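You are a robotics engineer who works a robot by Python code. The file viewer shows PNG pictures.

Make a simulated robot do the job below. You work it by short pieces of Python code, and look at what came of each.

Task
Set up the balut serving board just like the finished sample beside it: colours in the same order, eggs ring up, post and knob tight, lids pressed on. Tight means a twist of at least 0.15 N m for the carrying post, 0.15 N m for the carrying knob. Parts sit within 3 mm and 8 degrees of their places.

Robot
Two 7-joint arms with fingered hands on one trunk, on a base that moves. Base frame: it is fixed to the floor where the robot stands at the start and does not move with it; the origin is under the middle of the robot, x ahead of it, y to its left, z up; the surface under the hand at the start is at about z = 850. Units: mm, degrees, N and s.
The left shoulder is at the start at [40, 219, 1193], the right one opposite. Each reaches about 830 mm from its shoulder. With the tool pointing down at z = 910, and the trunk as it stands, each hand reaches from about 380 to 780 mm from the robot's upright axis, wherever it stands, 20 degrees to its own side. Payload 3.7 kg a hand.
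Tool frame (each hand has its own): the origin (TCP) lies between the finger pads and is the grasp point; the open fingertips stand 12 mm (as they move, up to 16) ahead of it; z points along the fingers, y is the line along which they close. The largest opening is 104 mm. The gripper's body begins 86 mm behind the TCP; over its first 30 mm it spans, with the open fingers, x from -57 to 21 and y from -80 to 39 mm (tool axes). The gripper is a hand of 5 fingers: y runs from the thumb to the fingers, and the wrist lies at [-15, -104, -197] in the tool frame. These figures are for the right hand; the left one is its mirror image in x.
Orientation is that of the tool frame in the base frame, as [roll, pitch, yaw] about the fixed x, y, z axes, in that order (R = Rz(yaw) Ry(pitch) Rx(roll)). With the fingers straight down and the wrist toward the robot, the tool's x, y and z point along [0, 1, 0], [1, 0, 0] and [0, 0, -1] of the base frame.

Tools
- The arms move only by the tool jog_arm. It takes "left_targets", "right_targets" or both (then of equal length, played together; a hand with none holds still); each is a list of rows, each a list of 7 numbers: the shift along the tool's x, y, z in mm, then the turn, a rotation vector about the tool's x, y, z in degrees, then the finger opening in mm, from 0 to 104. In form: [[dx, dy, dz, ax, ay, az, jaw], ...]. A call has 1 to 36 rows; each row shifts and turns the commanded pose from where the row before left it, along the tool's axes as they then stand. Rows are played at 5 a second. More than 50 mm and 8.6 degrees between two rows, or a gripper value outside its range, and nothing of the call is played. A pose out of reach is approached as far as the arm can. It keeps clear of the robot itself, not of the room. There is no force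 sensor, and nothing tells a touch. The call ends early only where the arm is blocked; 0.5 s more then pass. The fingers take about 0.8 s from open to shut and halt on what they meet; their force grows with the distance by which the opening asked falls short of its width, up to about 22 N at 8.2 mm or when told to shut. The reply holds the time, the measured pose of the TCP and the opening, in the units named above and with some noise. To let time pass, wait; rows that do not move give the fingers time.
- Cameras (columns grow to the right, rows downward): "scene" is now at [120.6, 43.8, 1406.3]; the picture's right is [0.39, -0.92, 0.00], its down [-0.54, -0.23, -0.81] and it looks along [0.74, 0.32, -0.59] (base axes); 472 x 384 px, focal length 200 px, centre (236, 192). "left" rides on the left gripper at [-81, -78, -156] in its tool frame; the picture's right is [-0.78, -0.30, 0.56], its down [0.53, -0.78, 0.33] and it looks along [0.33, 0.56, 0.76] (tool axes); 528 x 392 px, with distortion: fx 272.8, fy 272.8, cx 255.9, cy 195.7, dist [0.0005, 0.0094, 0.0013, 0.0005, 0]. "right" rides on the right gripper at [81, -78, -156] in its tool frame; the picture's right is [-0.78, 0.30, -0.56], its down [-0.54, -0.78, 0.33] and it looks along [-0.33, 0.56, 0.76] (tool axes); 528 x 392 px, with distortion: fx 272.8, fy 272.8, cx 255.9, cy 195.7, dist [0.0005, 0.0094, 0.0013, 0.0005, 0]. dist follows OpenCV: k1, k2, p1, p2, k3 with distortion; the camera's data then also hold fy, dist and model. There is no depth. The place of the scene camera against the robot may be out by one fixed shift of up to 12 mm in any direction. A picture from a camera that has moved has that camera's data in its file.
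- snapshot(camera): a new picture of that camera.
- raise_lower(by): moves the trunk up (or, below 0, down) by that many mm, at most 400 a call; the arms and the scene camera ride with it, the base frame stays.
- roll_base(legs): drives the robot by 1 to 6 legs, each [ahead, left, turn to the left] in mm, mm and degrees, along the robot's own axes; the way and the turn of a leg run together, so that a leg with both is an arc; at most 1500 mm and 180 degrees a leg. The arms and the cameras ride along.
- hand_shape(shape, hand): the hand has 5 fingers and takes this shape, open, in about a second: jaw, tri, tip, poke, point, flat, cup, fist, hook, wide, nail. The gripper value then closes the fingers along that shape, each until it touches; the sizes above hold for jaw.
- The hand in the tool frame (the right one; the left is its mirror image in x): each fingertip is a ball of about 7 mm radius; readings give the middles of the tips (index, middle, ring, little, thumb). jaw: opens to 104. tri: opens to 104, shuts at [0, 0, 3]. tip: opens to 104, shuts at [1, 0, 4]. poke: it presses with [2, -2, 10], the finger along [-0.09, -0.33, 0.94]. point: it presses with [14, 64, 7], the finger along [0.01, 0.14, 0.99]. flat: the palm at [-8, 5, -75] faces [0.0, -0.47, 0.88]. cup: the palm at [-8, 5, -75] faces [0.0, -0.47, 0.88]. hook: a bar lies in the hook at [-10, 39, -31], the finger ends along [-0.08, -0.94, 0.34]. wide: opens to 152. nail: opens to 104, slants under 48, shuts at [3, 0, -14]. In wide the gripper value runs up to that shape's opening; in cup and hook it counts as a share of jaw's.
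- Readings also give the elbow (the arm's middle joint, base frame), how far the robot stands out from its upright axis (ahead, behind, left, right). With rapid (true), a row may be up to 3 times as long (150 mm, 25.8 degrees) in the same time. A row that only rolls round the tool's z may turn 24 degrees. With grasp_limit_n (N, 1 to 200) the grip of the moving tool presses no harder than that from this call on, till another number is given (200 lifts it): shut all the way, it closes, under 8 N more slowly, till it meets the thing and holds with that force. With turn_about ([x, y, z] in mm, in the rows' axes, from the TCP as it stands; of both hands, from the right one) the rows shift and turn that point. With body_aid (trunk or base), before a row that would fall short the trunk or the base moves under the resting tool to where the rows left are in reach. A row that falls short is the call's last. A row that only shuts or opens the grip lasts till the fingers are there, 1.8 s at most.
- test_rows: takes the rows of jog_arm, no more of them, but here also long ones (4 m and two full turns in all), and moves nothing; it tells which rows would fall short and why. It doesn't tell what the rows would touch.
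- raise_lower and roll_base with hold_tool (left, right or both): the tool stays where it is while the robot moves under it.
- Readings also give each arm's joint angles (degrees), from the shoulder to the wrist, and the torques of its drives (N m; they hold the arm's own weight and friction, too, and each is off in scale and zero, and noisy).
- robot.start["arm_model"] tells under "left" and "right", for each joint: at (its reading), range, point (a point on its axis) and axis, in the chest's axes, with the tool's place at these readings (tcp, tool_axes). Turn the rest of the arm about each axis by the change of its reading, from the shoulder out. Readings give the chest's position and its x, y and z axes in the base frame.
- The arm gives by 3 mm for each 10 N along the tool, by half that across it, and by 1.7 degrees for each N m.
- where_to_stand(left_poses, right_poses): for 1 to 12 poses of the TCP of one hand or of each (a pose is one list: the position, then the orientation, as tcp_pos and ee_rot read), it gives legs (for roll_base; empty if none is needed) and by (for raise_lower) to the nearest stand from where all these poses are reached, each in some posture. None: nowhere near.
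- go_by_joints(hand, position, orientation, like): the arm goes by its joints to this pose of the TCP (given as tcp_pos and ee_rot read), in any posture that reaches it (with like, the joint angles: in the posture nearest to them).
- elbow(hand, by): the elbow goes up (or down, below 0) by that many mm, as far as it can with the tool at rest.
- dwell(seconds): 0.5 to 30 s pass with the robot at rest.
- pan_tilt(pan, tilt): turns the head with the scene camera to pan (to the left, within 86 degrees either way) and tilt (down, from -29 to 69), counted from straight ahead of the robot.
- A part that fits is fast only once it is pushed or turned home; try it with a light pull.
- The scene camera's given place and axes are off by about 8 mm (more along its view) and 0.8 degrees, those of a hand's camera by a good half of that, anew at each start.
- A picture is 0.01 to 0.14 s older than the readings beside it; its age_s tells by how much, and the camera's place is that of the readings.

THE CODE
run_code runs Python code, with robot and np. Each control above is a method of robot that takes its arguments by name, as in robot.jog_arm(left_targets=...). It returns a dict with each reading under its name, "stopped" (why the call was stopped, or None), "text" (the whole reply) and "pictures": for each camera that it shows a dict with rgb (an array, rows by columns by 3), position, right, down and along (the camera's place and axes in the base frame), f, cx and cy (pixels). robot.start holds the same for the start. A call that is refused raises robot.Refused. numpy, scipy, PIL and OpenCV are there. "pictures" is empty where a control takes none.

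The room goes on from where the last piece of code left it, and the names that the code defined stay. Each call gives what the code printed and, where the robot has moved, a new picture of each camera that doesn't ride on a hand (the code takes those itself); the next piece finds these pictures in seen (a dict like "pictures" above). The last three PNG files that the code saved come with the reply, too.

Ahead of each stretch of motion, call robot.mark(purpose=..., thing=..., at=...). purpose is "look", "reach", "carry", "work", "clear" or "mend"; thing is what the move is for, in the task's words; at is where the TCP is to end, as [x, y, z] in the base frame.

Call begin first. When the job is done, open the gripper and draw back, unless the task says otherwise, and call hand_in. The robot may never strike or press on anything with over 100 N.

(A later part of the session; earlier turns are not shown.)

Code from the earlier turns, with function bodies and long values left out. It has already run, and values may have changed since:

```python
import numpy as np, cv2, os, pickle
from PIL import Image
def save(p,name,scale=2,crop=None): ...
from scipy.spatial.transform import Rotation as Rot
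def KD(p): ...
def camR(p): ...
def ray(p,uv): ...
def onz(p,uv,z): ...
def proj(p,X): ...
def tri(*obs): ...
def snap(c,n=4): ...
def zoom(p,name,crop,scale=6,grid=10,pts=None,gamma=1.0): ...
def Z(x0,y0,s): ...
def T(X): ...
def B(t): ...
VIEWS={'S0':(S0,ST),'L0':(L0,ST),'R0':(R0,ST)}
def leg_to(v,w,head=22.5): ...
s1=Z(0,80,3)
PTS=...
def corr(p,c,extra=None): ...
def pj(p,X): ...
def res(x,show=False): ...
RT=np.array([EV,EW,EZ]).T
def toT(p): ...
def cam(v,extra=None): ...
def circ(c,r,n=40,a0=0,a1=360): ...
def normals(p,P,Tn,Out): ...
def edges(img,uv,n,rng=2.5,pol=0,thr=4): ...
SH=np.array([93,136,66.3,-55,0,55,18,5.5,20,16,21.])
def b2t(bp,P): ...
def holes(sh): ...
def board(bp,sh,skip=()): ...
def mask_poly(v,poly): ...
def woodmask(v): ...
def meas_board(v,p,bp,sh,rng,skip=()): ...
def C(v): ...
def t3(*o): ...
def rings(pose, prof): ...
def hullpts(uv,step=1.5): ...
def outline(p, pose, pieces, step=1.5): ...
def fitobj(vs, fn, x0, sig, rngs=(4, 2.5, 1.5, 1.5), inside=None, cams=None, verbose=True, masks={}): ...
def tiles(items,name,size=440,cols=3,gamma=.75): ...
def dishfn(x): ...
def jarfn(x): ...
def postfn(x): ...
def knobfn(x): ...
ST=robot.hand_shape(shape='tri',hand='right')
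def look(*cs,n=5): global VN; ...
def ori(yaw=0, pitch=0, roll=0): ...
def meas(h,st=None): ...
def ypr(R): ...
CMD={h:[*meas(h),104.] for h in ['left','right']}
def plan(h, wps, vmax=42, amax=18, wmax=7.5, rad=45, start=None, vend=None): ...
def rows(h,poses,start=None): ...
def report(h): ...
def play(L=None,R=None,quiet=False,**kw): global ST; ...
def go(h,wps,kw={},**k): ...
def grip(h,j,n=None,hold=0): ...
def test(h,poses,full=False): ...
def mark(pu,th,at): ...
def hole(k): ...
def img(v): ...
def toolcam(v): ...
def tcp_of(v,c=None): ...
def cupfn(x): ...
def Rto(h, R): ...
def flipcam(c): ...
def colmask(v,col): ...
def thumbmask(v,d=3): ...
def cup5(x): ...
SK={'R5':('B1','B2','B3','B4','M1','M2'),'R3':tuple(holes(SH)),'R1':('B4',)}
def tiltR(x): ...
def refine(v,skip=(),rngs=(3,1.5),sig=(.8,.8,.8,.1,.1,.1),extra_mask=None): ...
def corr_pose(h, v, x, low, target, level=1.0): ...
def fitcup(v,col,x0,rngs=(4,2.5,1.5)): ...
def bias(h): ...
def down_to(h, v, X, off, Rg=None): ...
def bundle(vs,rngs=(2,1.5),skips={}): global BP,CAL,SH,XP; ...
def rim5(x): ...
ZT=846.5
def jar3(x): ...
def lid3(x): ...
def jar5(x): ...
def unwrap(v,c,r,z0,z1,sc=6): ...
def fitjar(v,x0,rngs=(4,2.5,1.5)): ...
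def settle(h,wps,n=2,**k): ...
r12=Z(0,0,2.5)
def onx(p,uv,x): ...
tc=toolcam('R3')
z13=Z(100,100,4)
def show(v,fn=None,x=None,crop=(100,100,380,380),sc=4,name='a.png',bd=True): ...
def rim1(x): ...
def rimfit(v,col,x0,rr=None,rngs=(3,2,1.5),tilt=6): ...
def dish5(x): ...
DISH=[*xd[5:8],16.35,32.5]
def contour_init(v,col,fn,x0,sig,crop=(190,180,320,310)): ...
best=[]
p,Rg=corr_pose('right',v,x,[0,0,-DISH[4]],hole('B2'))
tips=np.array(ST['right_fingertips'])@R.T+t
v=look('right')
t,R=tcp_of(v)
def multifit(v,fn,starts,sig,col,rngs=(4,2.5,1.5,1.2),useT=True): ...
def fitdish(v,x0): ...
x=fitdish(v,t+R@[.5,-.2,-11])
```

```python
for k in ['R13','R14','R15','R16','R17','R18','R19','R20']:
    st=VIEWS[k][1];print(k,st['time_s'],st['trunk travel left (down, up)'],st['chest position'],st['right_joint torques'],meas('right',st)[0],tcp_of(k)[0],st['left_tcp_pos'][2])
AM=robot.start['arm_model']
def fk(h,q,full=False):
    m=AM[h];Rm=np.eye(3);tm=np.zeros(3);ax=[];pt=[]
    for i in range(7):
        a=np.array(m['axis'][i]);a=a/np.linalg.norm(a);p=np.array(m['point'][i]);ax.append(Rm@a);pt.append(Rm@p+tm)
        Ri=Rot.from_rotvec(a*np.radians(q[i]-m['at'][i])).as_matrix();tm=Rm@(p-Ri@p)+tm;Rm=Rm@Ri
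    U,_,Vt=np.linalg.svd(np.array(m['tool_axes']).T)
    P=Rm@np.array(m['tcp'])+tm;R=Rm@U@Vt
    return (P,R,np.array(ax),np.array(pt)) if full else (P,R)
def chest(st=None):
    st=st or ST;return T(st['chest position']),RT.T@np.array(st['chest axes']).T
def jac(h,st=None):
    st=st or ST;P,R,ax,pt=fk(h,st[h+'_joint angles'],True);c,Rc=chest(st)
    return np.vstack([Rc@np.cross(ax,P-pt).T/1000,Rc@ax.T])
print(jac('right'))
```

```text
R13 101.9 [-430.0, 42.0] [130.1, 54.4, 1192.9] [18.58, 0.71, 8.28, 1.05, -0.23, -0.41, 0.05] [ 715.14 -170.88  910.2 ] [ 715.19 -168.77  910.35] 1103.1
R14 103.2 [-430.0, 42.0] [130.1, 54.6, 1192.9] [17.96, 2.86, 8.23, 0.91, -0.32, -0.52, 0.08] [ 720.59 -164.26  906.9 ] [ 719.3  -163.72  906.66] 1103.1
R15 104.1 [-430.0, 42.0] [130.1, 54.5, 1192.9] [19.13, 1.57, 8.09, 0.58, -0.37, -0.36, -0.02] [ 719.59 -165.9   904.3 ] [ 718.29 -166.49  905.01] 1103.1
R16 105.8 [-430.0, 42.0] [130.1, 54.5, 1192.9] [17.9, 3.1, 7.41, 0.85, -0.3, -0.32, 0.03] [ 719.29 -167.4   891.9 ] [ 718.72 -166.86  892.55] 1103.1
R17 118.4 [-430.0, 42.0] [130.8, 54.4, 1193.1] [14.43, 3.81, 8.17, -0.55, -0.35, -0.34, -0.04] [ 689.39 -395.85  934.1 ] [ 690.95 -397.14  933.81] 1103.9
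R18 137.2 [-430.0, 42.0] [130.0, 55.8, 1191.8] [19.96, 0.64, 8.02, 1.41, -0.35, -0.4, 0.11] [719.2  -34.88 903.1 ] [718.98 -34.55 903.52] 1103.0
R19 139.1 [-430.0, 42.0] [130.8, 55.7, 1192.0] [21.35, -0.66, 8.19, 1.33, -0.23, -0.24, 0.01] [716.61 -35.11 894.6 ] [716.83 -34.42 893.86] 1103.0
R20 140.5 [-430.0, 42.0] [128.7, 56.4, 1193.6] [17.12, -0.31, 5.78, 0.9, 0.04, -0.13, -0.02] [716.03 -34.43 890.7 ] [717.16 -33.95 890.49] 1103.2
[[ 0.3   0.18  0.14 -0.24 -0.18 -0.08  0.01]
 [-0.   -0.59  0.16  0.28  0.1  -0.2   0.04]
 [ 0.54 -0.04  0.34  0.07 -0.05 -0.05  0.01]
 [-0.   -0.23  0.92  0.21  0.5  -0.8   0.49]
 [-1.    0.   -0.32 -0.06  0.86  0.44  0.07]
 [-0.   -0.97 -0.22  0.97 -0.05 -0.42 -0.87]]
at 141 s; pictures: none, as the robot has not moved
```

```python
vs=look('scene','left',n=8)
refine(vs[1],('F1','F3','B4','B2'))
zoom(VIEWS[vs[1]][0],'a.png',(440,0,528,100),10,gamma=.7,pts=pj(C(vs[1]),circ(hole('B2'),17)[0]))
zoom(VIEWS[vs[0]][0],'b.png',(225,170,275,215),18,gamma=.7,pts=pj(C(vs[0]),circ(hole('B2'),17)[0]))
print(pj(C(vs[1]),np.array(ST['right_fingertips'])@R.T+t))
```

```text
L21 board pts 88 med 0.08 [-0.52 -0.22  0.17 -0.04  0.03 -0.06]
[[503.04  30.79]
 [517.36  18.2 ]
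 [564.56 -52.04]
 [578.62 -68.86]
 [559.1   30.44]]
at 141 s; pictures: a.png, b.png
```

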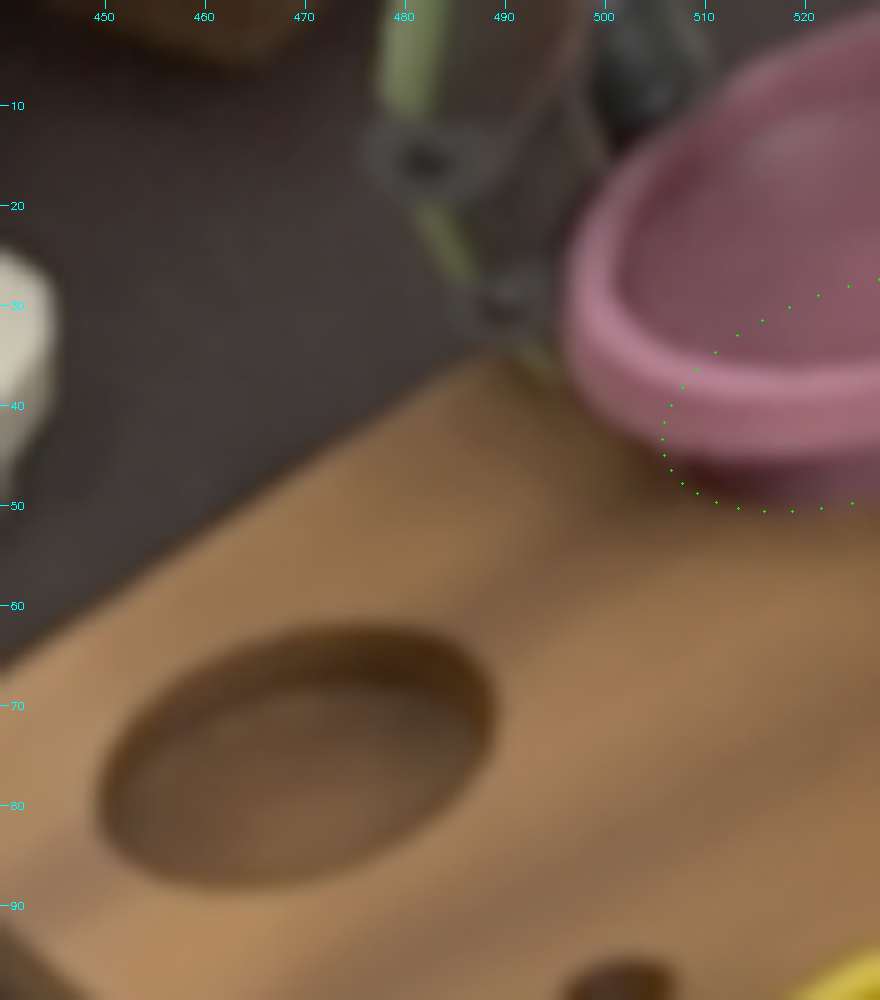

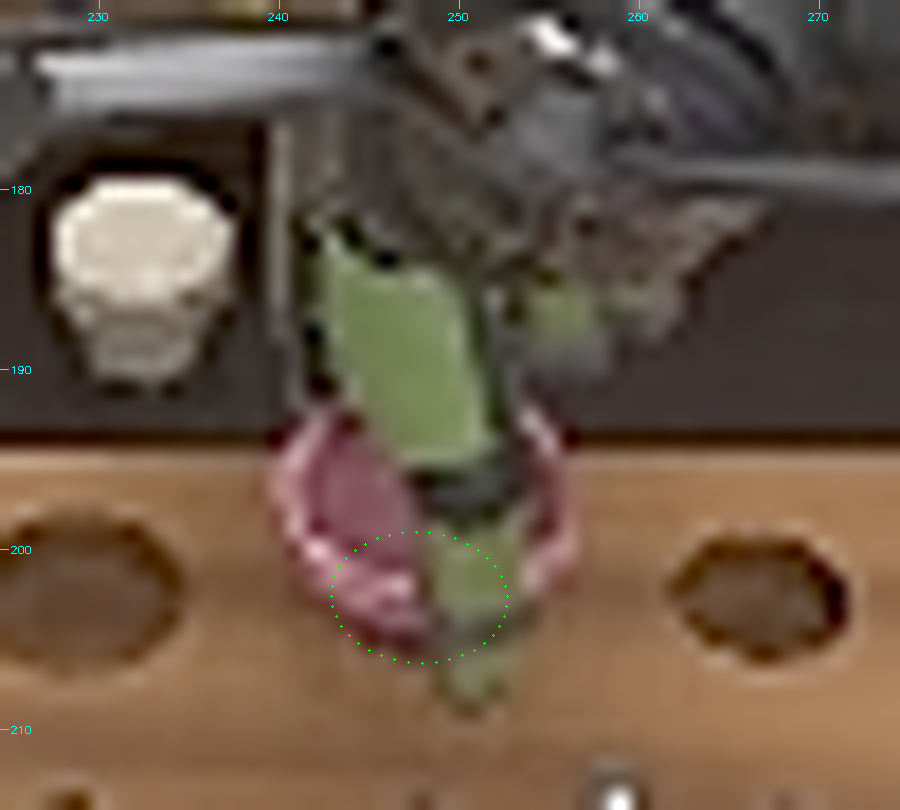

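```python
x2=fitobj(['R20','L21'],dish5,x,[8,8,8,8,8,.5,.5,1,0,0],rngs=(2,1.5,1.2),inside=lambda v:colmask(v,'pink'),masks={'R20':thumbmask('R20')});print(x2[:3]-hole('B2'),x2[:3]+tiltR(x2)@[0,0,-DISH[4]]-hole('B2'))
zz=Z(180,170,7);zl=Z(440,0,10)
X,e=t3(('R20',zz(513,150)),('L21',zl(502,304)));print('DIP',X-hole('B2'),e,R.T@(X-t))
X,e=t3(('R20',zz(650,8)),('L21',zl(428,162)));print('PIP',X-hole('B2'),e,R.T@(X-t))
tiles([('L21',*dish5(x2))],'a.png',size=800,cols=1)
# sample dish height for comparison
xs=fitobj(['R8','L1'],rim5,[884,298,892,0,0,28,24.86],[8,8,8,0,0,0,0],rngs=(5,3,2,1.2),inside=lambda v:colmask(v,'pink'))
tiles([(k,*rim5(xs)) for k in ['R8','L1']],'b.png',size=400,cols=2)
```

```text
[718.07 -33.09 901.02   1.06  -0.61  27.9   24.88   9.23  16.35  32.5 ] n 191 med 0.10 sd [0.15 0.17 0.3  0.34 0.36]
[ 0.81 -0.51 30.33] [ 1.15  0.09 -2.16]
DIP [27.69 21.62 20.07] [0.2, 0.2] [17.   31.4  -5.12]
PIP [36.6  25.81 41.68] [0.2, 0.2] [ 18.56  37.97 -27.88]
[883.81 297.81 893.4    0.     0.    28.    24.86] n 144 med 0.38 sd [0.51 0.19 0.29]
at 141 s; pictures: a.png, b.png
```

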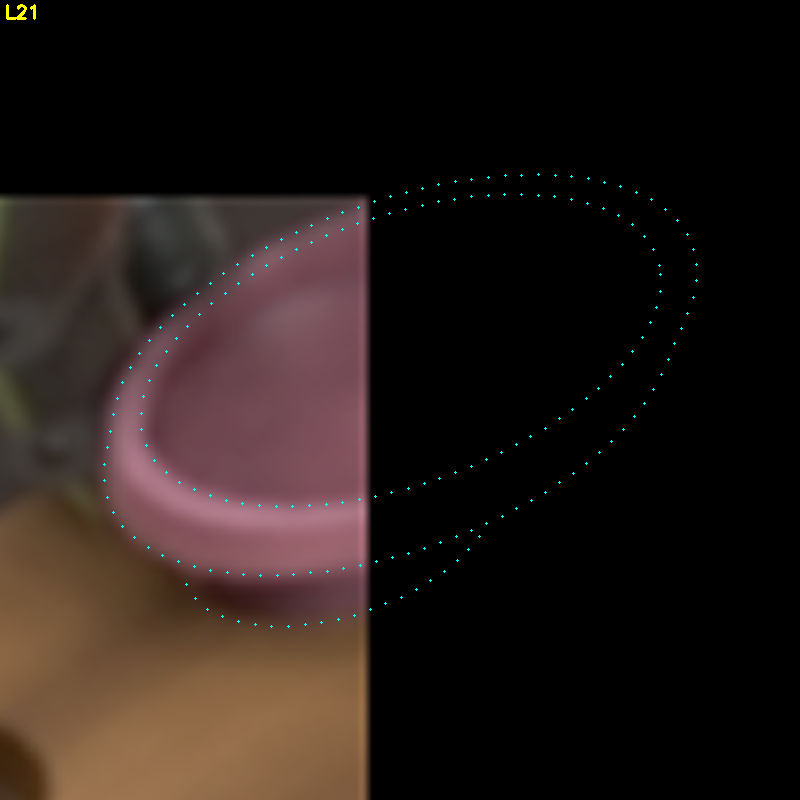

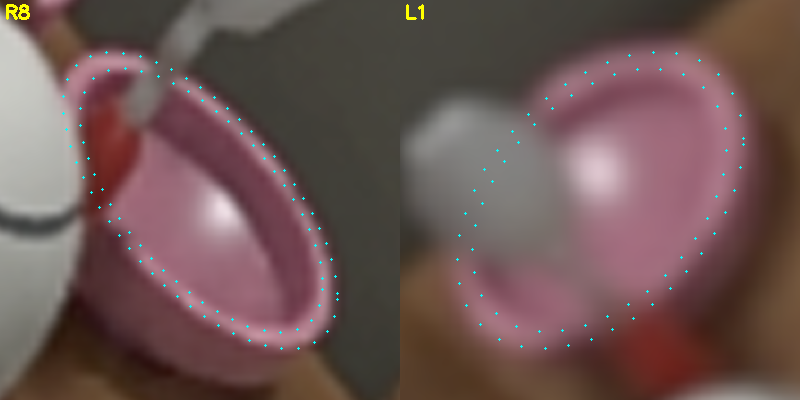

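```python
p=CMD['right'][0].copy()
settle('right',[(p+[-.9,0,3.5],None,0,4),(p+[-.9,0,0],None,0,3)],1)
v=look('right');SK[v]=('F1','F3','B4','B2');refine(v,SK[v]);t,R=tcp_of(v)
x=fitdish(v,t+R@[.5,-.5,-11]);print(R.T@(x[:3]-t),x[:3]-hole('B2'),x[:3]+tiltR(x)@[0,0,-DISH[4]]-hole('B2'),ST['right_joint torques'])
```

```text
right meas [716.31 -34.01 890.1 ] [11.31 -7.59 -2.22] cmd [717.02 -33.22 891.74] [11.79 -7.53 -1.84] open 38.1 J [76.4, 18.3, -86.2, 78.6, -127.2, 69.6, -126.9]
R22 board pts 130 med 0.27 [-0.15  0.92  0.45  0.03  0.02 -0.03]
183 [717.52 -32.32 901.2    0.8   -0.32  27.99  24.86   8.79  16.35  32.5 ]
182 [717.52 -32.32 901.2    0.81  -0.32  27.99  24.86   8.79  16.35  32.5 ]
181 [717.53 -32.33 901.17   0.79  -0.33  27.99  24.86   8.79  16.35  32.5 ]
[  0.33  -0.58 -10.84] [ 0.25  0.26 30.52] [ 0.43  0.71 -1.97] [17.17, -1.0, 6.12, -0.02, -0.02, -0.11, -0.1]
at 142 s; pictures: scene
```

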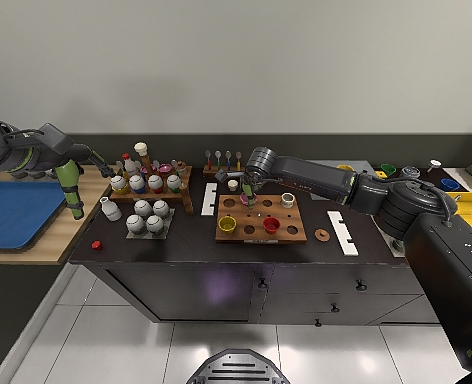

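```python
def pocket_depth(v,k,uvs):
    c=hole(k);r0=holes(SH)[k][1]
    for uv in uvs:
        o,d=ray(C(v),uv);ts=np.linspace(120,400,8000);P_=o+ts[:,None]*d;r=np.hypot(*(P_[:,:2]-c[:2]).T);i=np.where(r<r0)[0][-1];print(k,'depth',c[2]-P_[i,2])
pocket_depth('R13','B3',[z13(275,350),z13(297,400),z13(230,324)])
pocket_depth('R18','B1',[z13(318,328),z13(343,390),z13(262,295)])
for k in ['R18','R19','R20','R22']: print(k,VIEWS[k][1]['right_fingertips'],VIEWS[k][1]['right_opening'])
# visible end of the index tip in the open hand
z6=Z(200,130,6)
print('index ball centre',onx(tc,z6(322,390),9),onx(tc,z6(322,390),11),'middle',onx(tc,z6(430,458),-9),onx(tc,z6(430,458),-7),VIEWS['R12'][1]['right_fingertips'])
a=np.hstack([cv2.resize(VIEWS[k][0]['rgb'][170:310,200:310],None,fx=4,fy=4,interpolation=cv2.INTER_CUBIC) for k in ['R19','R20','R22']]);Image.fromarray((255*(a/255.)**.6).astype(np.uint8)).save('a.png')
```

```text
B3 depth 12.032590853582292
B3 depth 13.11182234860496
B3 depth 12.46271762435822
B1 depth 11.066477282902838
B1 depth 13.365460163128319
B1 depth 11.999315205240123
R18 [[8.8, 24.1, 4.1], [-9.2, 21.7, 2.9], [-25.8, -5.3, -66.3], [-37.3, -5.5, -70.6], [-0.6, -29.9, 2.9]] 38.0
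R19 [[8.8, 24.1, 4.1], [-9.2, 21.7, 2.9], [-25.8, -5.3, -66.3], [-37.3, -5.5, -70.6], [-0.6, -29.9, 2.9]] 38.0
R20 [[8.9, 22.5, 3.2], [-9.2, 21.7, 2.9], [-25.8, -5.3, -66.3], [-37.3, -5.5, -70.6], [-0.6, -29.9, 2.9]] 38.1
R22 [[8.9, 22.5, 3.2], [-9.2, 21.7, 2.9], [-25.8, -5.3, -66.3], [-37.3, -5.5, -70.6], [-0.6, -29.9, 2.9]] 38.1
index ball centre [ 9.   40.01 10.44] [11.   36.63  5.81] middle [-9.   39.78  8.88] [-7.   37.08  5.21] [[7.9, 38.7, 3.7], [-9.7, 40.2, 3.6], [-24.8, -6.8, -55.1], [-35.3, -7.5, -62.1], [-0.5, -40.1, 3.3]]
at 142 s; pictures: a.png
```

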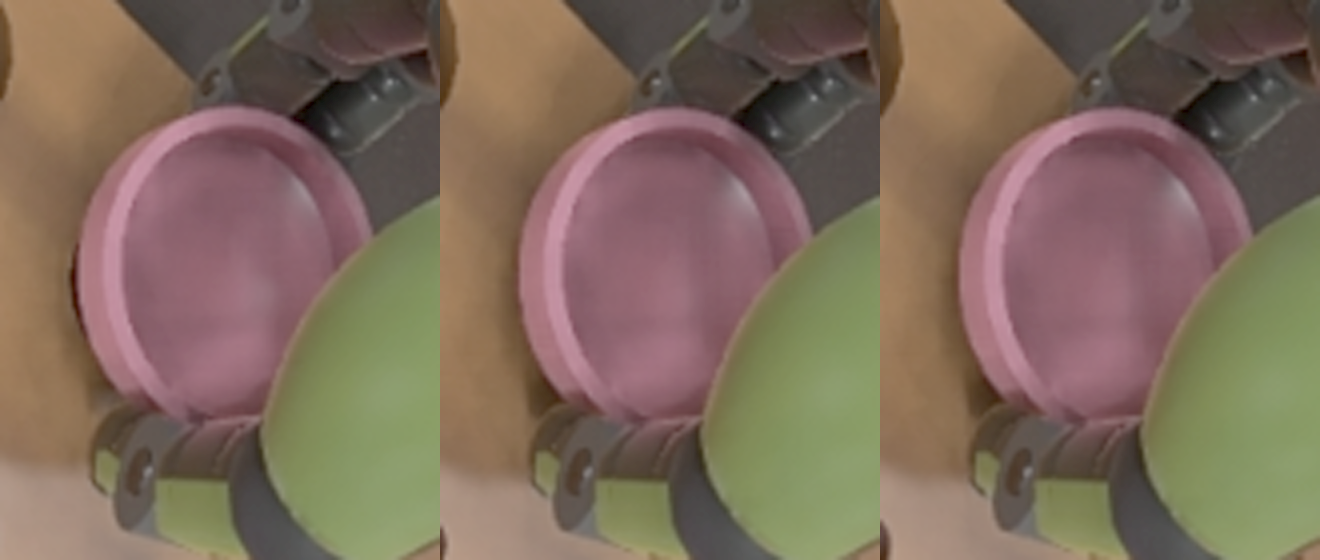

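```python
p,Rg,_=CMD['right']
mark('clear','pink dish',p+[0,0,55])
play(R=[(p+[0,0,2.5],Rg,38),(p+[0,0,3.5],Rg,44),(p+[0,0,4],Rg,50),(p+[0,0,4.5],Rg,57),(p+[0,0,5],Rg,64),(p+[0,0,5],Rg,68),(p+[0,0,5],Rg,68)])
v=look('right');SK[v]=('F1','F3','B4','B2');refine(v,SK[v]);t,R=tcp_of(v)
DISH[4]=34
x=fitdish(v,hole('B2')+[0,0,22.5]);print(x[:3]-hole('B2'))
show(v,dish5,x,(180,170,320,310),6)
def pose6(p,R): return [*map(float,B(p)),*map(float,Rot.from_matrix(RT@R).as_euler('xyz',degrees=True))]
g=[pose6([885,-592,885],ori(0)),pose6([795,-770,885],ori(-15)),pose6([795,-606,878],ori(0)),pose6(hole('F2')+[0,0,25],ori(25)),pose6(hole('B3')+[0,0,20],ori(20)),pose6(hole('F4')+[0,0,25],ori(20))]
r=robot.where_to_stand(right_poses=g);print(r['text'])
```

```text
right meas [714.77 -34.34 894.5 ] [11.29 -7.79 -2.32] cmd [717.02 -33.22 896.74] [11.79 -7.53 -1.84] open 68.3 J [76.8, 18.7, -86.1, 79.3, -126.7, 70.2, -126.9]
R23 board pts 129 med 0.30 [ 0.45  0.33  0.48  0.05 -0.01  0.02]
218 [718.35 -33.4  890.55  -0.02  -0.5   27.99  24.86   8.79  16.35  34.  ]
218 [718.35 -33.4  890.55  -0.01  -0.5   27.99  24.86   8.79  16.35  34.  ]
218 [718.35 -33.4  890.55  -0.03  -0.49  27.99  24.86   8.79  16.35  34.  ]
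[ 1.09 -0.83 19.86]
legs: [[75.0, -300.0, 0.0], [0.0, 0.0, 15.0]]
by: 0.0
at 144 s; pictures: scene, a.png
```

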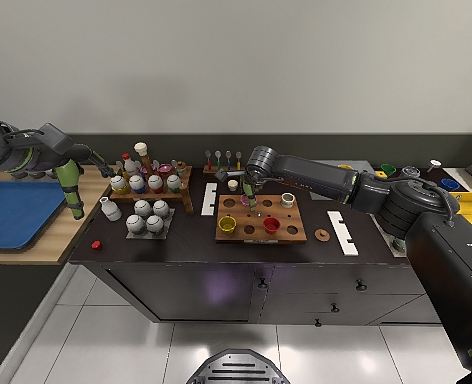

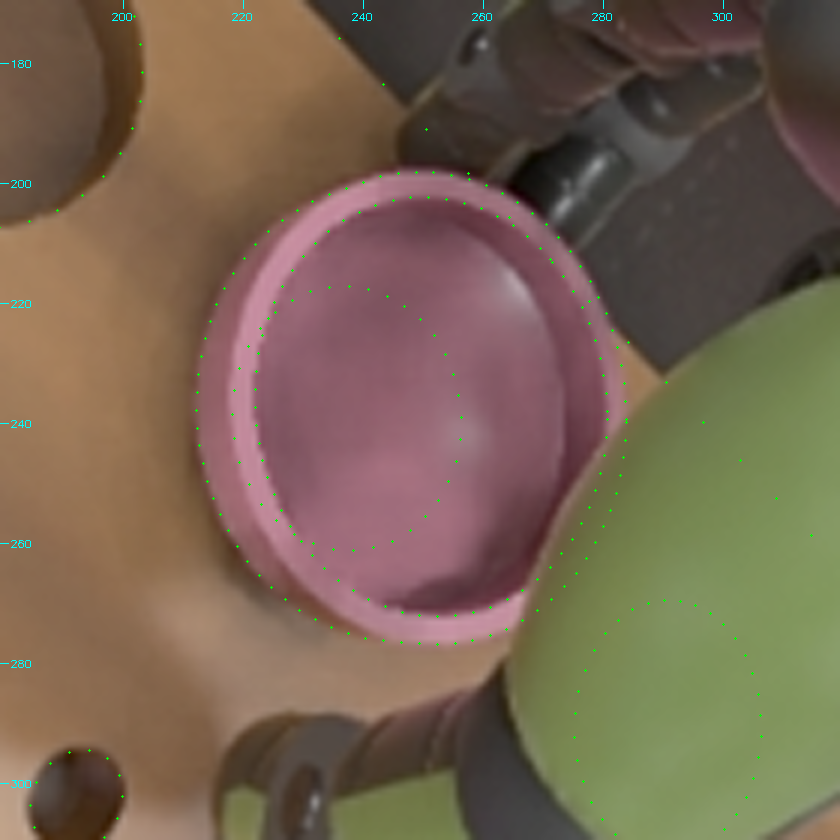

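```python
DISH[4]=32
p=CMD['right'][0]
go('right',[(p+[-4,0,45],None,68),(p+[-25,-30,110],ori(0),68)])
def roll(v,w,head=22.5,**kw):
    global ST
    old={h:meas(h) for h in CMD};x0,y0,h0=ST['robot x, y, heading']
    ST=robot.roll_base(legs=[leg_to(v,w,head)],**kw);x1,y1,h1=ST['robot x, y, heading']
    Rz=Rot.from_euler('z',h1-h0,degrees=True).as_matrix()
    for h in CMD:
        if kw.get('hold_tool') in (h,'both'): continue
        CMD[h][0]=Rz@(CMD[h][0]-T([x0,y0,0]))+T([x1,y1,0]);CMD[h][1]=Rz@CMD[h][1]
    print(ST['stopped'],T([x1,y1,0]),h1);[report(h) for h in CMD]
mark('reach','far pink dish, green and blue cups',CMD['right'][0]+[55,-240,0])
roll(195,-240)
vs=look('scene','left','right',n=6);print(vs,ST['time_s'])
SKALL=('F1','F3','B4','B2')
for k in vs: SK[k]=SKALL;refine(k,SKALL,rngs=(4,2,1.5))
show(vs[0],None,None,(40,110,472,300),3.2,'a.png');show(vs[1],None,None,(0,0,528,392),2.4,'b.png');show(vs[2],None,None,(0,0,528,392),2.4,'c.png')
```

```text
right meas [ 689.73  -63.16 1003.8 ] [-0.3 -0.2 -0.6] cmd [ 692.02  -63.22 1006.74] [ 0. -0. -0.] open 67.5 J [85.0, 26.7, -81.2, 98.3, -128.5, 85.2, -109.8]
None [ 193.77 -239.05    0.  ] 22.4
left meas [ 600.15   57.4  1102.8 ] [-0.2 -0.1 -0.2] cmd [ 597.64   63.8  1103.5 ] [ 0.1 -0.1 -0.2] open 102.1 J [62.8, 71.6, -32.7, 129.6, 73.6, -96.1, 47.8]
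right meas [ 745.8  -303.83 1003.9 ] [-0.3 -0.3 -0.6] cmd [ 746.58 -298.08 1006.74] [ 0.3 -0.  -0. ] open 67.6 J [84.9, 26.6, -81.2, 98.3, -128.5, 85.1, -109.8]
['S24', 'L24', 'R24'] 148.3
S24 board pts 288 med 0.10 [ 0.17  0.03 -0.4  -0.02  0.01  0.03]
L24 board pts 242 med 0.16 [-0.87 -0.8   0.62 -0.06  0.09 -0.03]
R24 board pts 27 med 0.05 [-0.66 -0.48 -0.24 -0.04  0.06 -0.01]
at 148 s; pictures: scene, a.png, b.png, c.png
```

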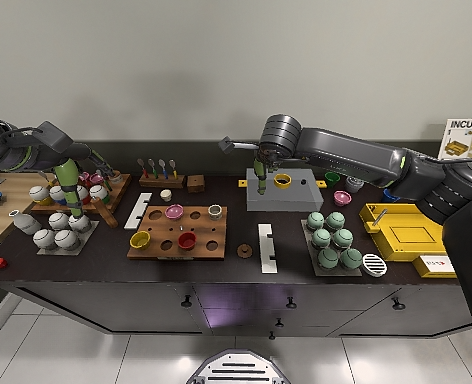

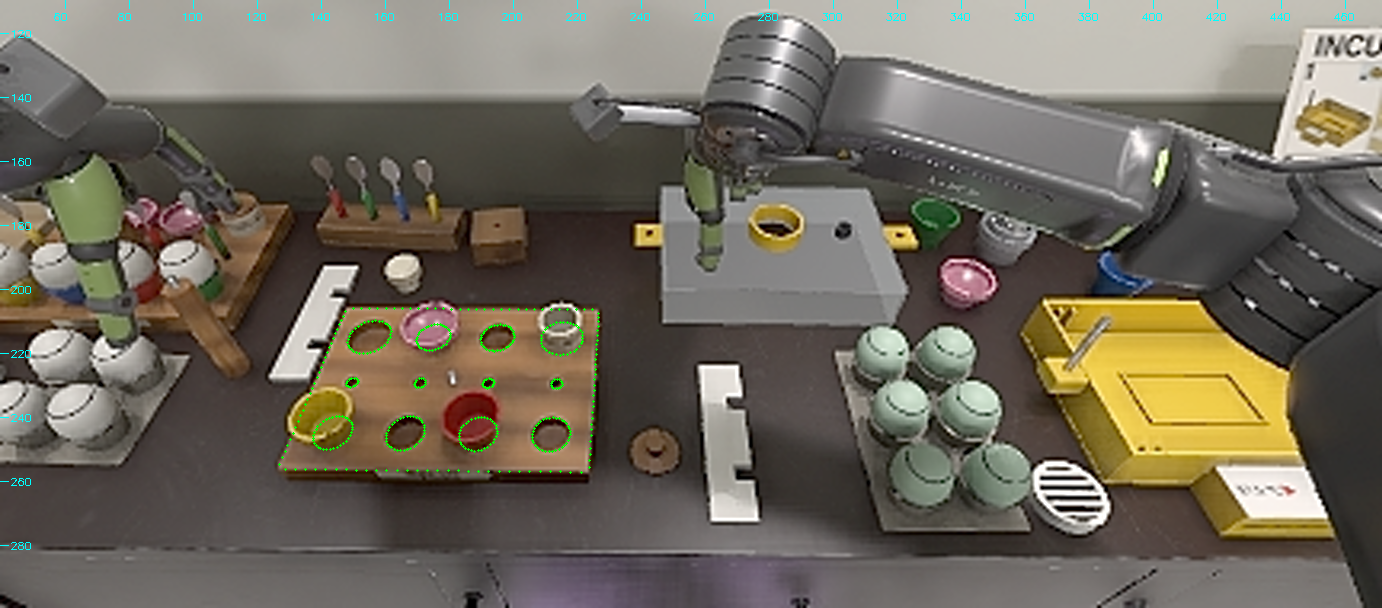

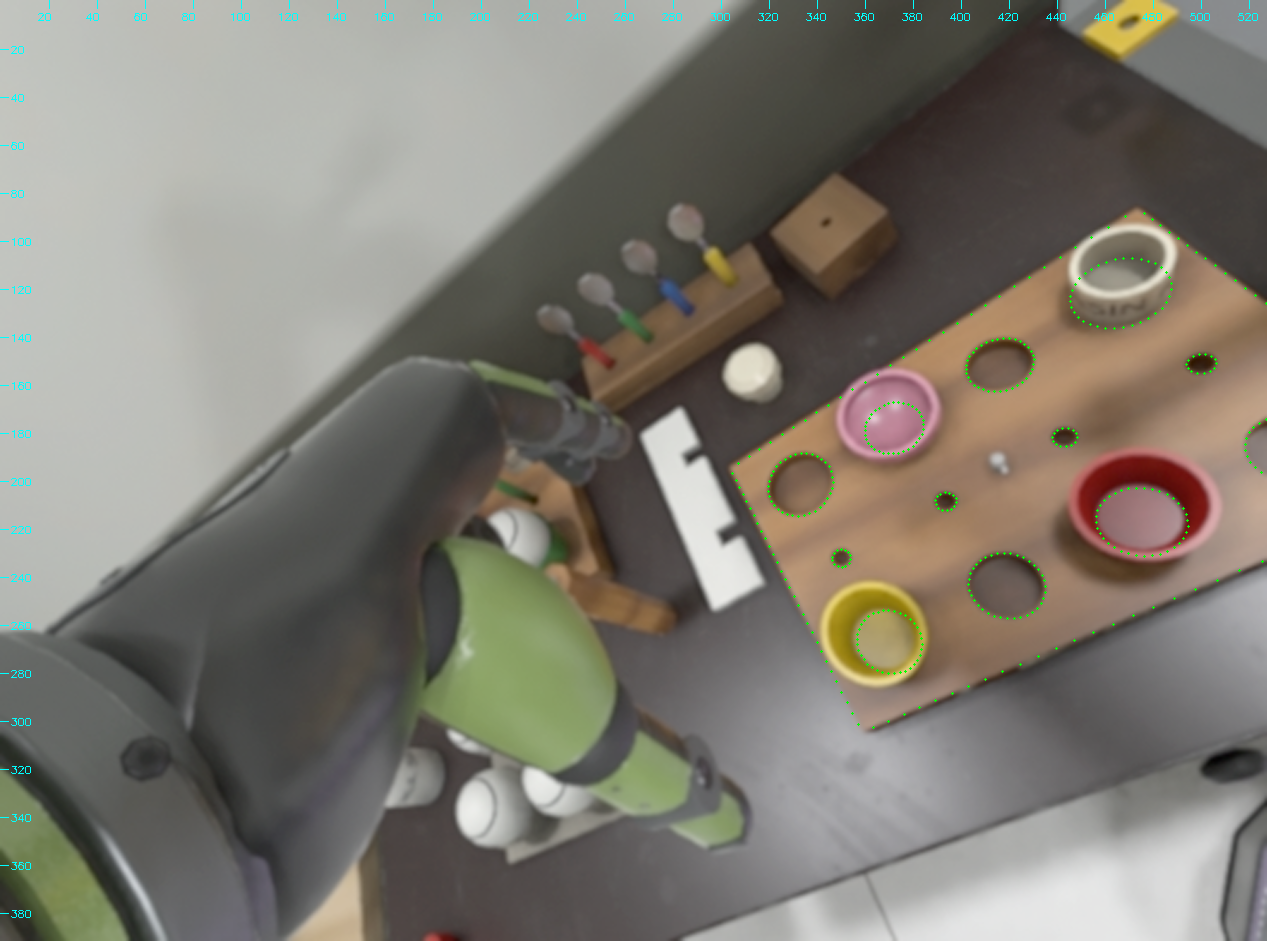

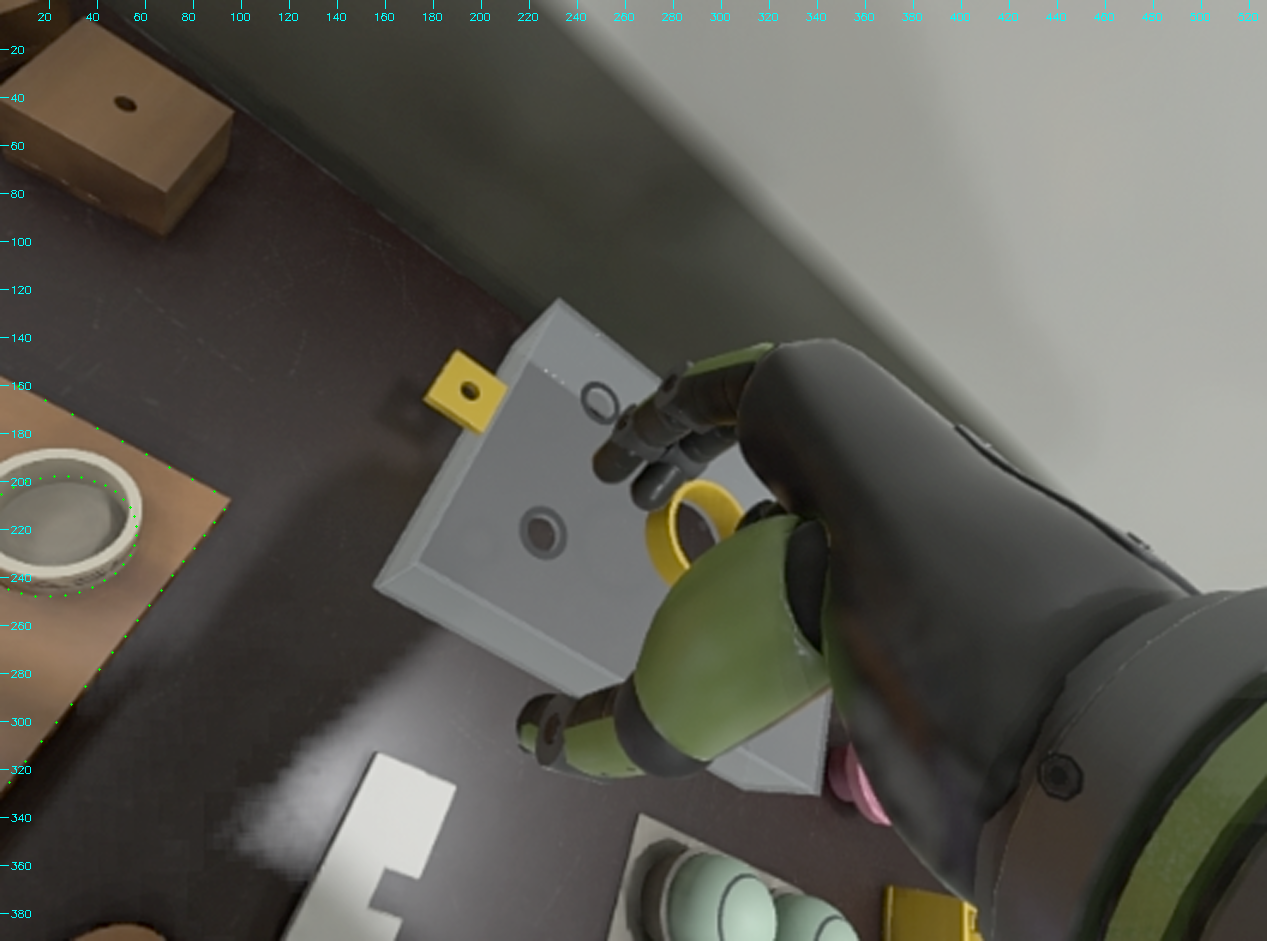

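```python
CMD['right'][0]=meas('right')[0]+[2.3,-.1,2.9];CMD['right'][1]=ori(0)
CMD['left'][0]=meas('left')[0].copy();CMD['left'][1]=ori(-.2,-.1,-.2)
PTS['block']+=[('L24',Z(0,0,2.4)(826,223)),('R24',Z(0,0,2.4)(125,104))];PTS['blkT'].append(('R24',Z(0,0,2.4)(166,190)))
BV=['S0','L0','R0','S1','L1','R1','R3','R5','R6','R7','R8','R9','R11','R13','R18','R23','S24','L24','R24']
bundle(BV,skips=SK)
s24=Z(40,110,3.2)
print('dish2',t3(('S24',s24(969,275)),('S1',s1(1207,320)),('S0',Z(330,150,9)(484,462))))
print('green',t3(('S24',s24(936,212)),('R12',r12(938,337)),('R17',r12(849,313))))
print('blue',onz(C('S0'),Z(330,150,9)(858,443),888.5),onz(C('S24'),s24(1120,264),888.5))
print('box corner',t3(('S24',s24(1043,299)),('S0',Z(330,150,9)(686,495)),('S1',s1(1292,336))))
print('box stud',t3(('S24',s24(1107,319)),('S0',Z(330,150,9)(880,492))))
print('poster',t3(('S24',s24(1304,30)),('S0',Z(330,150,9)(1176,143))),onz(C('S0'),Z(330,150,9)(1135,500),ZT),onz(C('S0'),Z(330,150,9)(820,343),ZT),onz(C('S0'),Z(330,150,9)(1040,497),ZT))
print('fan',t3(('R12',r12(1014,414)),('R17',r12(941,370))),'thermo',t3(('R12',r12(1106,443)),('R17',r12(1031,364))))
zoom(VIEWS['S24'][0],'a.png',(300,130,472,290),8,gamma=.7)
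```

```text
S0 455 0.12 [-0.23  0.03  0.22  0.   -0.    0.  ]
L0 461 0.29 [ 0.95  0.27 -0.09  0.05 -0.1   0.09]
R0 229 0.06 [-0.12  0.17  0.55  0.   -0.    0.07]
S1 460 0.12 [ 0.   -0.04 -0.15  0.01  0.01  0.  ]
L1 119 0.20 [-0.24 -0.08 -0.    0.    0.   -0.04]
R1 324 0.08 [ 0.15 -0.3   0.41 -0.05 -0.02  0.06]
R3 10 0.03 [-0.25  0.56  0.14  0.03  0.01  0.03]
R5 139 0.10 [ 0.39  0.08  0.11 -0.05 -0.04 -0.04]
R6 124 0.09 [ 0.74 -0.06 -0.14  0.01 -0.05  0.02]
R7 104 0.08 [-0.33 -0.92 -0.44 -0.03  0.   -0.08]
R8 47 0.09 [-0.32  0.11 -0.41  0.04  0.03 -0.04]
R9 240 0.07 [-0.57 -0.49 -0.27 -0.01  0.02 -0.06]
R11 238 0.07 [ 0.65  0.09  0.42  0.04 -0.03  0.  ]
R13 166 0.13 [-0.65  0.53 -0.57  0.01  0.04  0.04]
R18 134 0.12 [ 0.31  0.84  0.26  0.04 -0.03  0.01]
R23 129 0.15 [ 0.39  0.16  0.38  0.03 -0.02  0.02]
S24 288 0.12 [ 0.11  0.02 -0.15 -0.   -0.    0.01]
L24 242 0.19 [-0.51 -0.45  0.25 -0.04  0.04 -0.03]
R24 27 0.05 [-0.47 -0.53 -0.52 -0.06  0.06 -0.03]
{'S': array([-0.35,  5.23, -2.81, -0.02, -0.75, -0.13]), 'L': array([-2.24, -0.4 , -2.02, -0.04, -0.6 ,  0.04]), 'R': array([-1.14,  2.58, -3.47, -0.01,  0.28, -0.02])} [663.35 -64.94 871.1   -0.35] [ 92.06 135.06  65.97 -56.1   -2.16  53.79  17.04   5.49  21.49  17.02  21.4 ]
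cal sd [1.83 2.35 1.94 0.15 0.14 0.11 1.65 1.49 1.94 0.12 0.12 0.11 1.54 1.33 1.91 0.08 0.07 0.09 1.3  1.3  2.21 0.1 ]
dish2 (array([ 801.79, -610.34,  872.4 ]), [2.2, 1.6, 0.8])
green (array([ 892.9 , -598.19,  887.13]), [1.4, 1.1, 1.1])
blue [ 797.92 -772.33  888.5 ] [ 805.96 -769.2   888.5 ]
box corner (array([ 736.36, -646.17,  907.45]), [1.0, 1.3, 1.1])
box stud (array([ 657.91, -634.58,  972.05]), [0.6, 0.6])
poster (array([  73.61,   33.38, 1463.25]), [38.7, 38.7]) [ 810.24 -933.98  846.5 ] [ 941.51 -878.91  846.5 ] [ 811.7  -890.63  846.5 ]
fan (array([ 872.04, -676.49,  892.65]), [0.9, 0.9]) thermo (array([ 895.69, -769.99,  909.94]), [0.7, 0.7])
at 148 s; pictures: a.png
```

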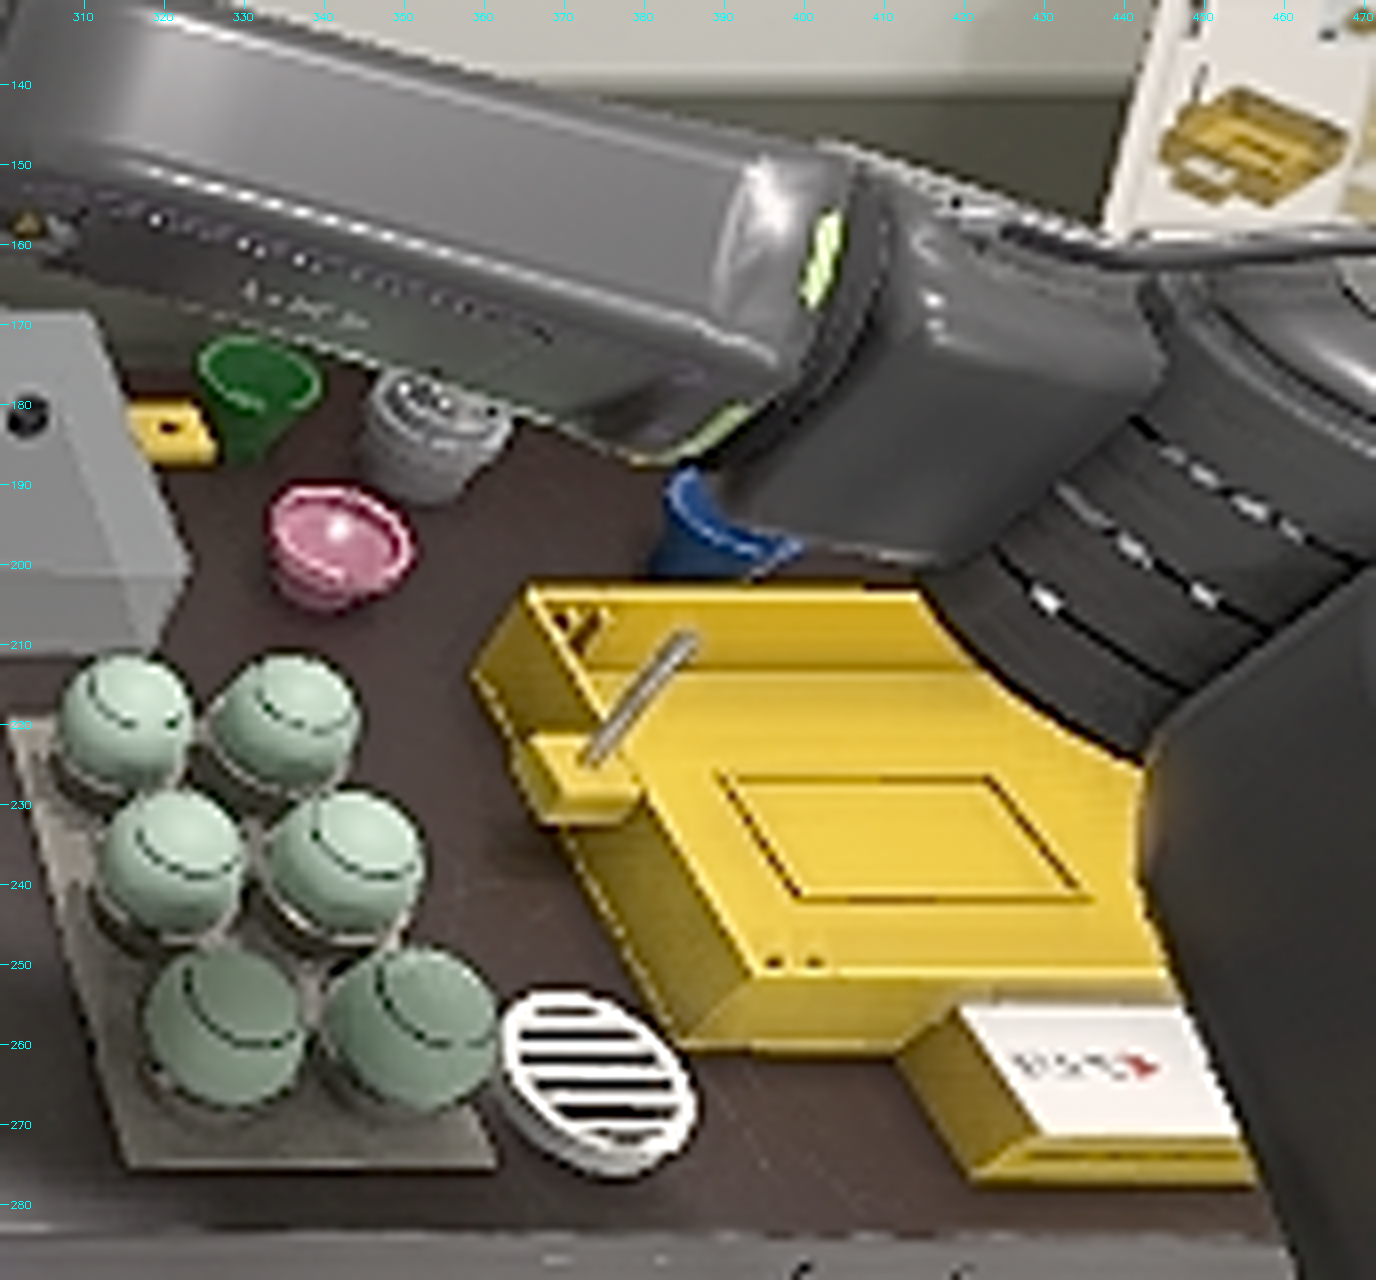

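```python
xd=fitobj(['S24','S1','S0'],dish5,[794,-604,879,0,0]+DISH,[6,6,.5,0,0,0,0,0,0,0],rngs=(2,1.5,1.2),inside=lambda v:colmask(v,'pink'))
def botfn(x):
    rb,hb,rn,hn,H,ri=x[5:11]
    return x[:5],[([(rb,0),(rb,hb),(rb-2.5,hb+6),(rn,hn)],False),([(rn,hn),(rn,H)],False),([(rn,H),(rn,H-.01)],True),([(ri,H),(ri,H-.01)],True)]
xb=fitobj(['L1','S1','S0'],botfn,[681,427,ZT,0,0,20.7,46,10,66,80,6.5],[4,4,.5,0,0,1,5,2,5,3,1],rngs=(3,2,1.5))
tiles([(k,*botfn(xb)) for k in ['L1','S1','S0']],'a.png')
test('right',[([794,-604,1000],ori(-5)),([794,-604,882],ori(-5)),([794,-604,990],ori(-5)),([717,-98,960],ori(20)),([717,-98,895],ori(20)),([717,-98,990],ori(20)),([885,-592,990],ori(0)),([885,-592,885],ori(0)),([885,-592,990],ori(0)),([607,-32,990],ori(25)),([607,-32,895],ori(25)),([607,-32,990],ori(25)),([798,-770,990],ori(-15)),([798,-770,885],ori(-15))])
test('left',[([681,427,1060],ori(38)),([681,427,895],ori(38)),([681,427,1060],ori(38)),([717,34,1060],ori(0)),([717,34,905],ori(0)),([717,34,1060],ori(0)),([560,420,1000],ori(40)),([560,420,865],ori(40))])
```

```text
[ 797.04 -607.34  879.02    0.      0.     27.99   24.86    8.79   16.35   32.  ] n 137 med 0.33 sd [0.57 0.59 0.46]
[679.74 427.09 846.15   0.     0.    21.21  48.67  10.42  65.97  85.34   9.91] n 221 med 0.16 sd [0.31 0.29 0.43 0.13 0.68]
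right every row is in reach
right fingertips at the last pose, as now bent (base frame): [[1066.0, -396.0, 884.0], [1068.0, -413.0, 883.0], [1023.0, -435.0, 943.0], [1022.0, -446.0, 949.0], [985.0, -415.0, 884.0]]
left every row is in reach
left fingertips at the last pose, as now bent (base frame): [[389.0, 650.0, 865.0], [375.0, 658.0, 864.0], [330.0, 607.0, 923.0], [320.0, 610.0, 930.0], [328.0, 549.0, 865.0]]
at 148 s; pictures: scene, a.png
```

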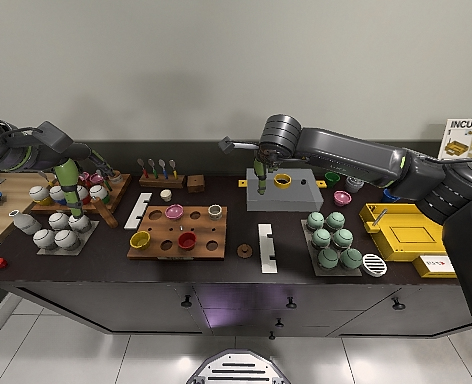

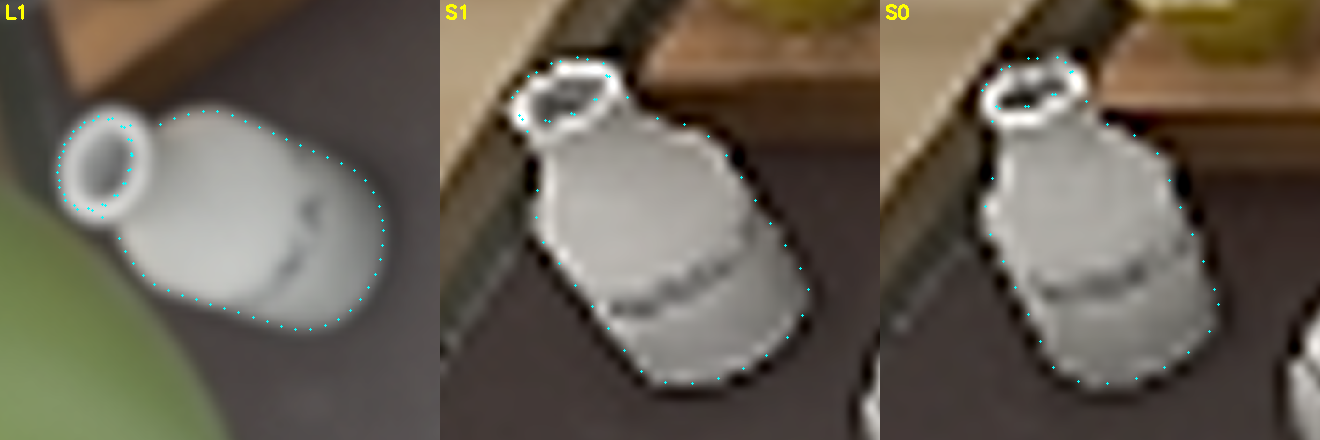

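```python
mark('reach','far pink dish (right hand), vinegar bottle (left hand)',[797,-607,884])
bs=np.array([3,-.3,1.])
Rp=plan('right',[([795,-600,1000],ori(-5,.3,.4),68),(np.array([797,-607,936])+bs-ori(-5)@[2,0,0],None,68)])
Lp=plan('left',[([672,415,1075],ori(38),64),([680,427,985],None,62)])
play(L=Lp+[Lp[-1]],R=Rp+[Rp[-1]])
vs=look('left','right');print(vs,ST['time_s']);v=vs[1]
x=fitobj([v],dish5,[797,-607,879,0,0]+DISH,[8,8,3,0,0,0,0,0,0,0],rngs=(6,3,2,1.2),inside=lambda v:colmask(v,'pink'));t,R=tcp_of(v);print(t,ypr(R),R.T@(x[:3]-t))
show(v,dish5,x,(0,0,528,392),2.4,'a.png',False);show(vs[0],botfn,xb,(0,0,528,392),2.4,'b.png',False)
```

```text
left meas [679.14 426.58 987.4 ] [38.  -0.2  0. ] cmd [680. 427. 985.] [38. -0.  0.] open 62.4 J [49.7, 77.2, -37.7, 67.9, 61.7, -64.9, 26.3]
right meas [ 794.96 -610.82  938.3 ] [-4.8 -0.  -0.2] cmd [ 799.83 -609.29  937.  ] [-5.   0.3  0.4] open 67.6 J [75.9, 58.1, -78.7, 83.2, -118.0, 56.8, -144.3]
['L25', 'R25'] 159.2
[ 793.3  -604.16  878.91    0.      0.     27.99   24.86    8.79   16.35   32.  ] n 168 med 0.08 sd [0.08 0.08 0.2 ]
[ 793.6  -611.42  937.74] [-4.97  0.01 -0.1 ] [ 7.31 -0.93 58.83]
at 159 s; pictures: scene, a.png, b.png
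```

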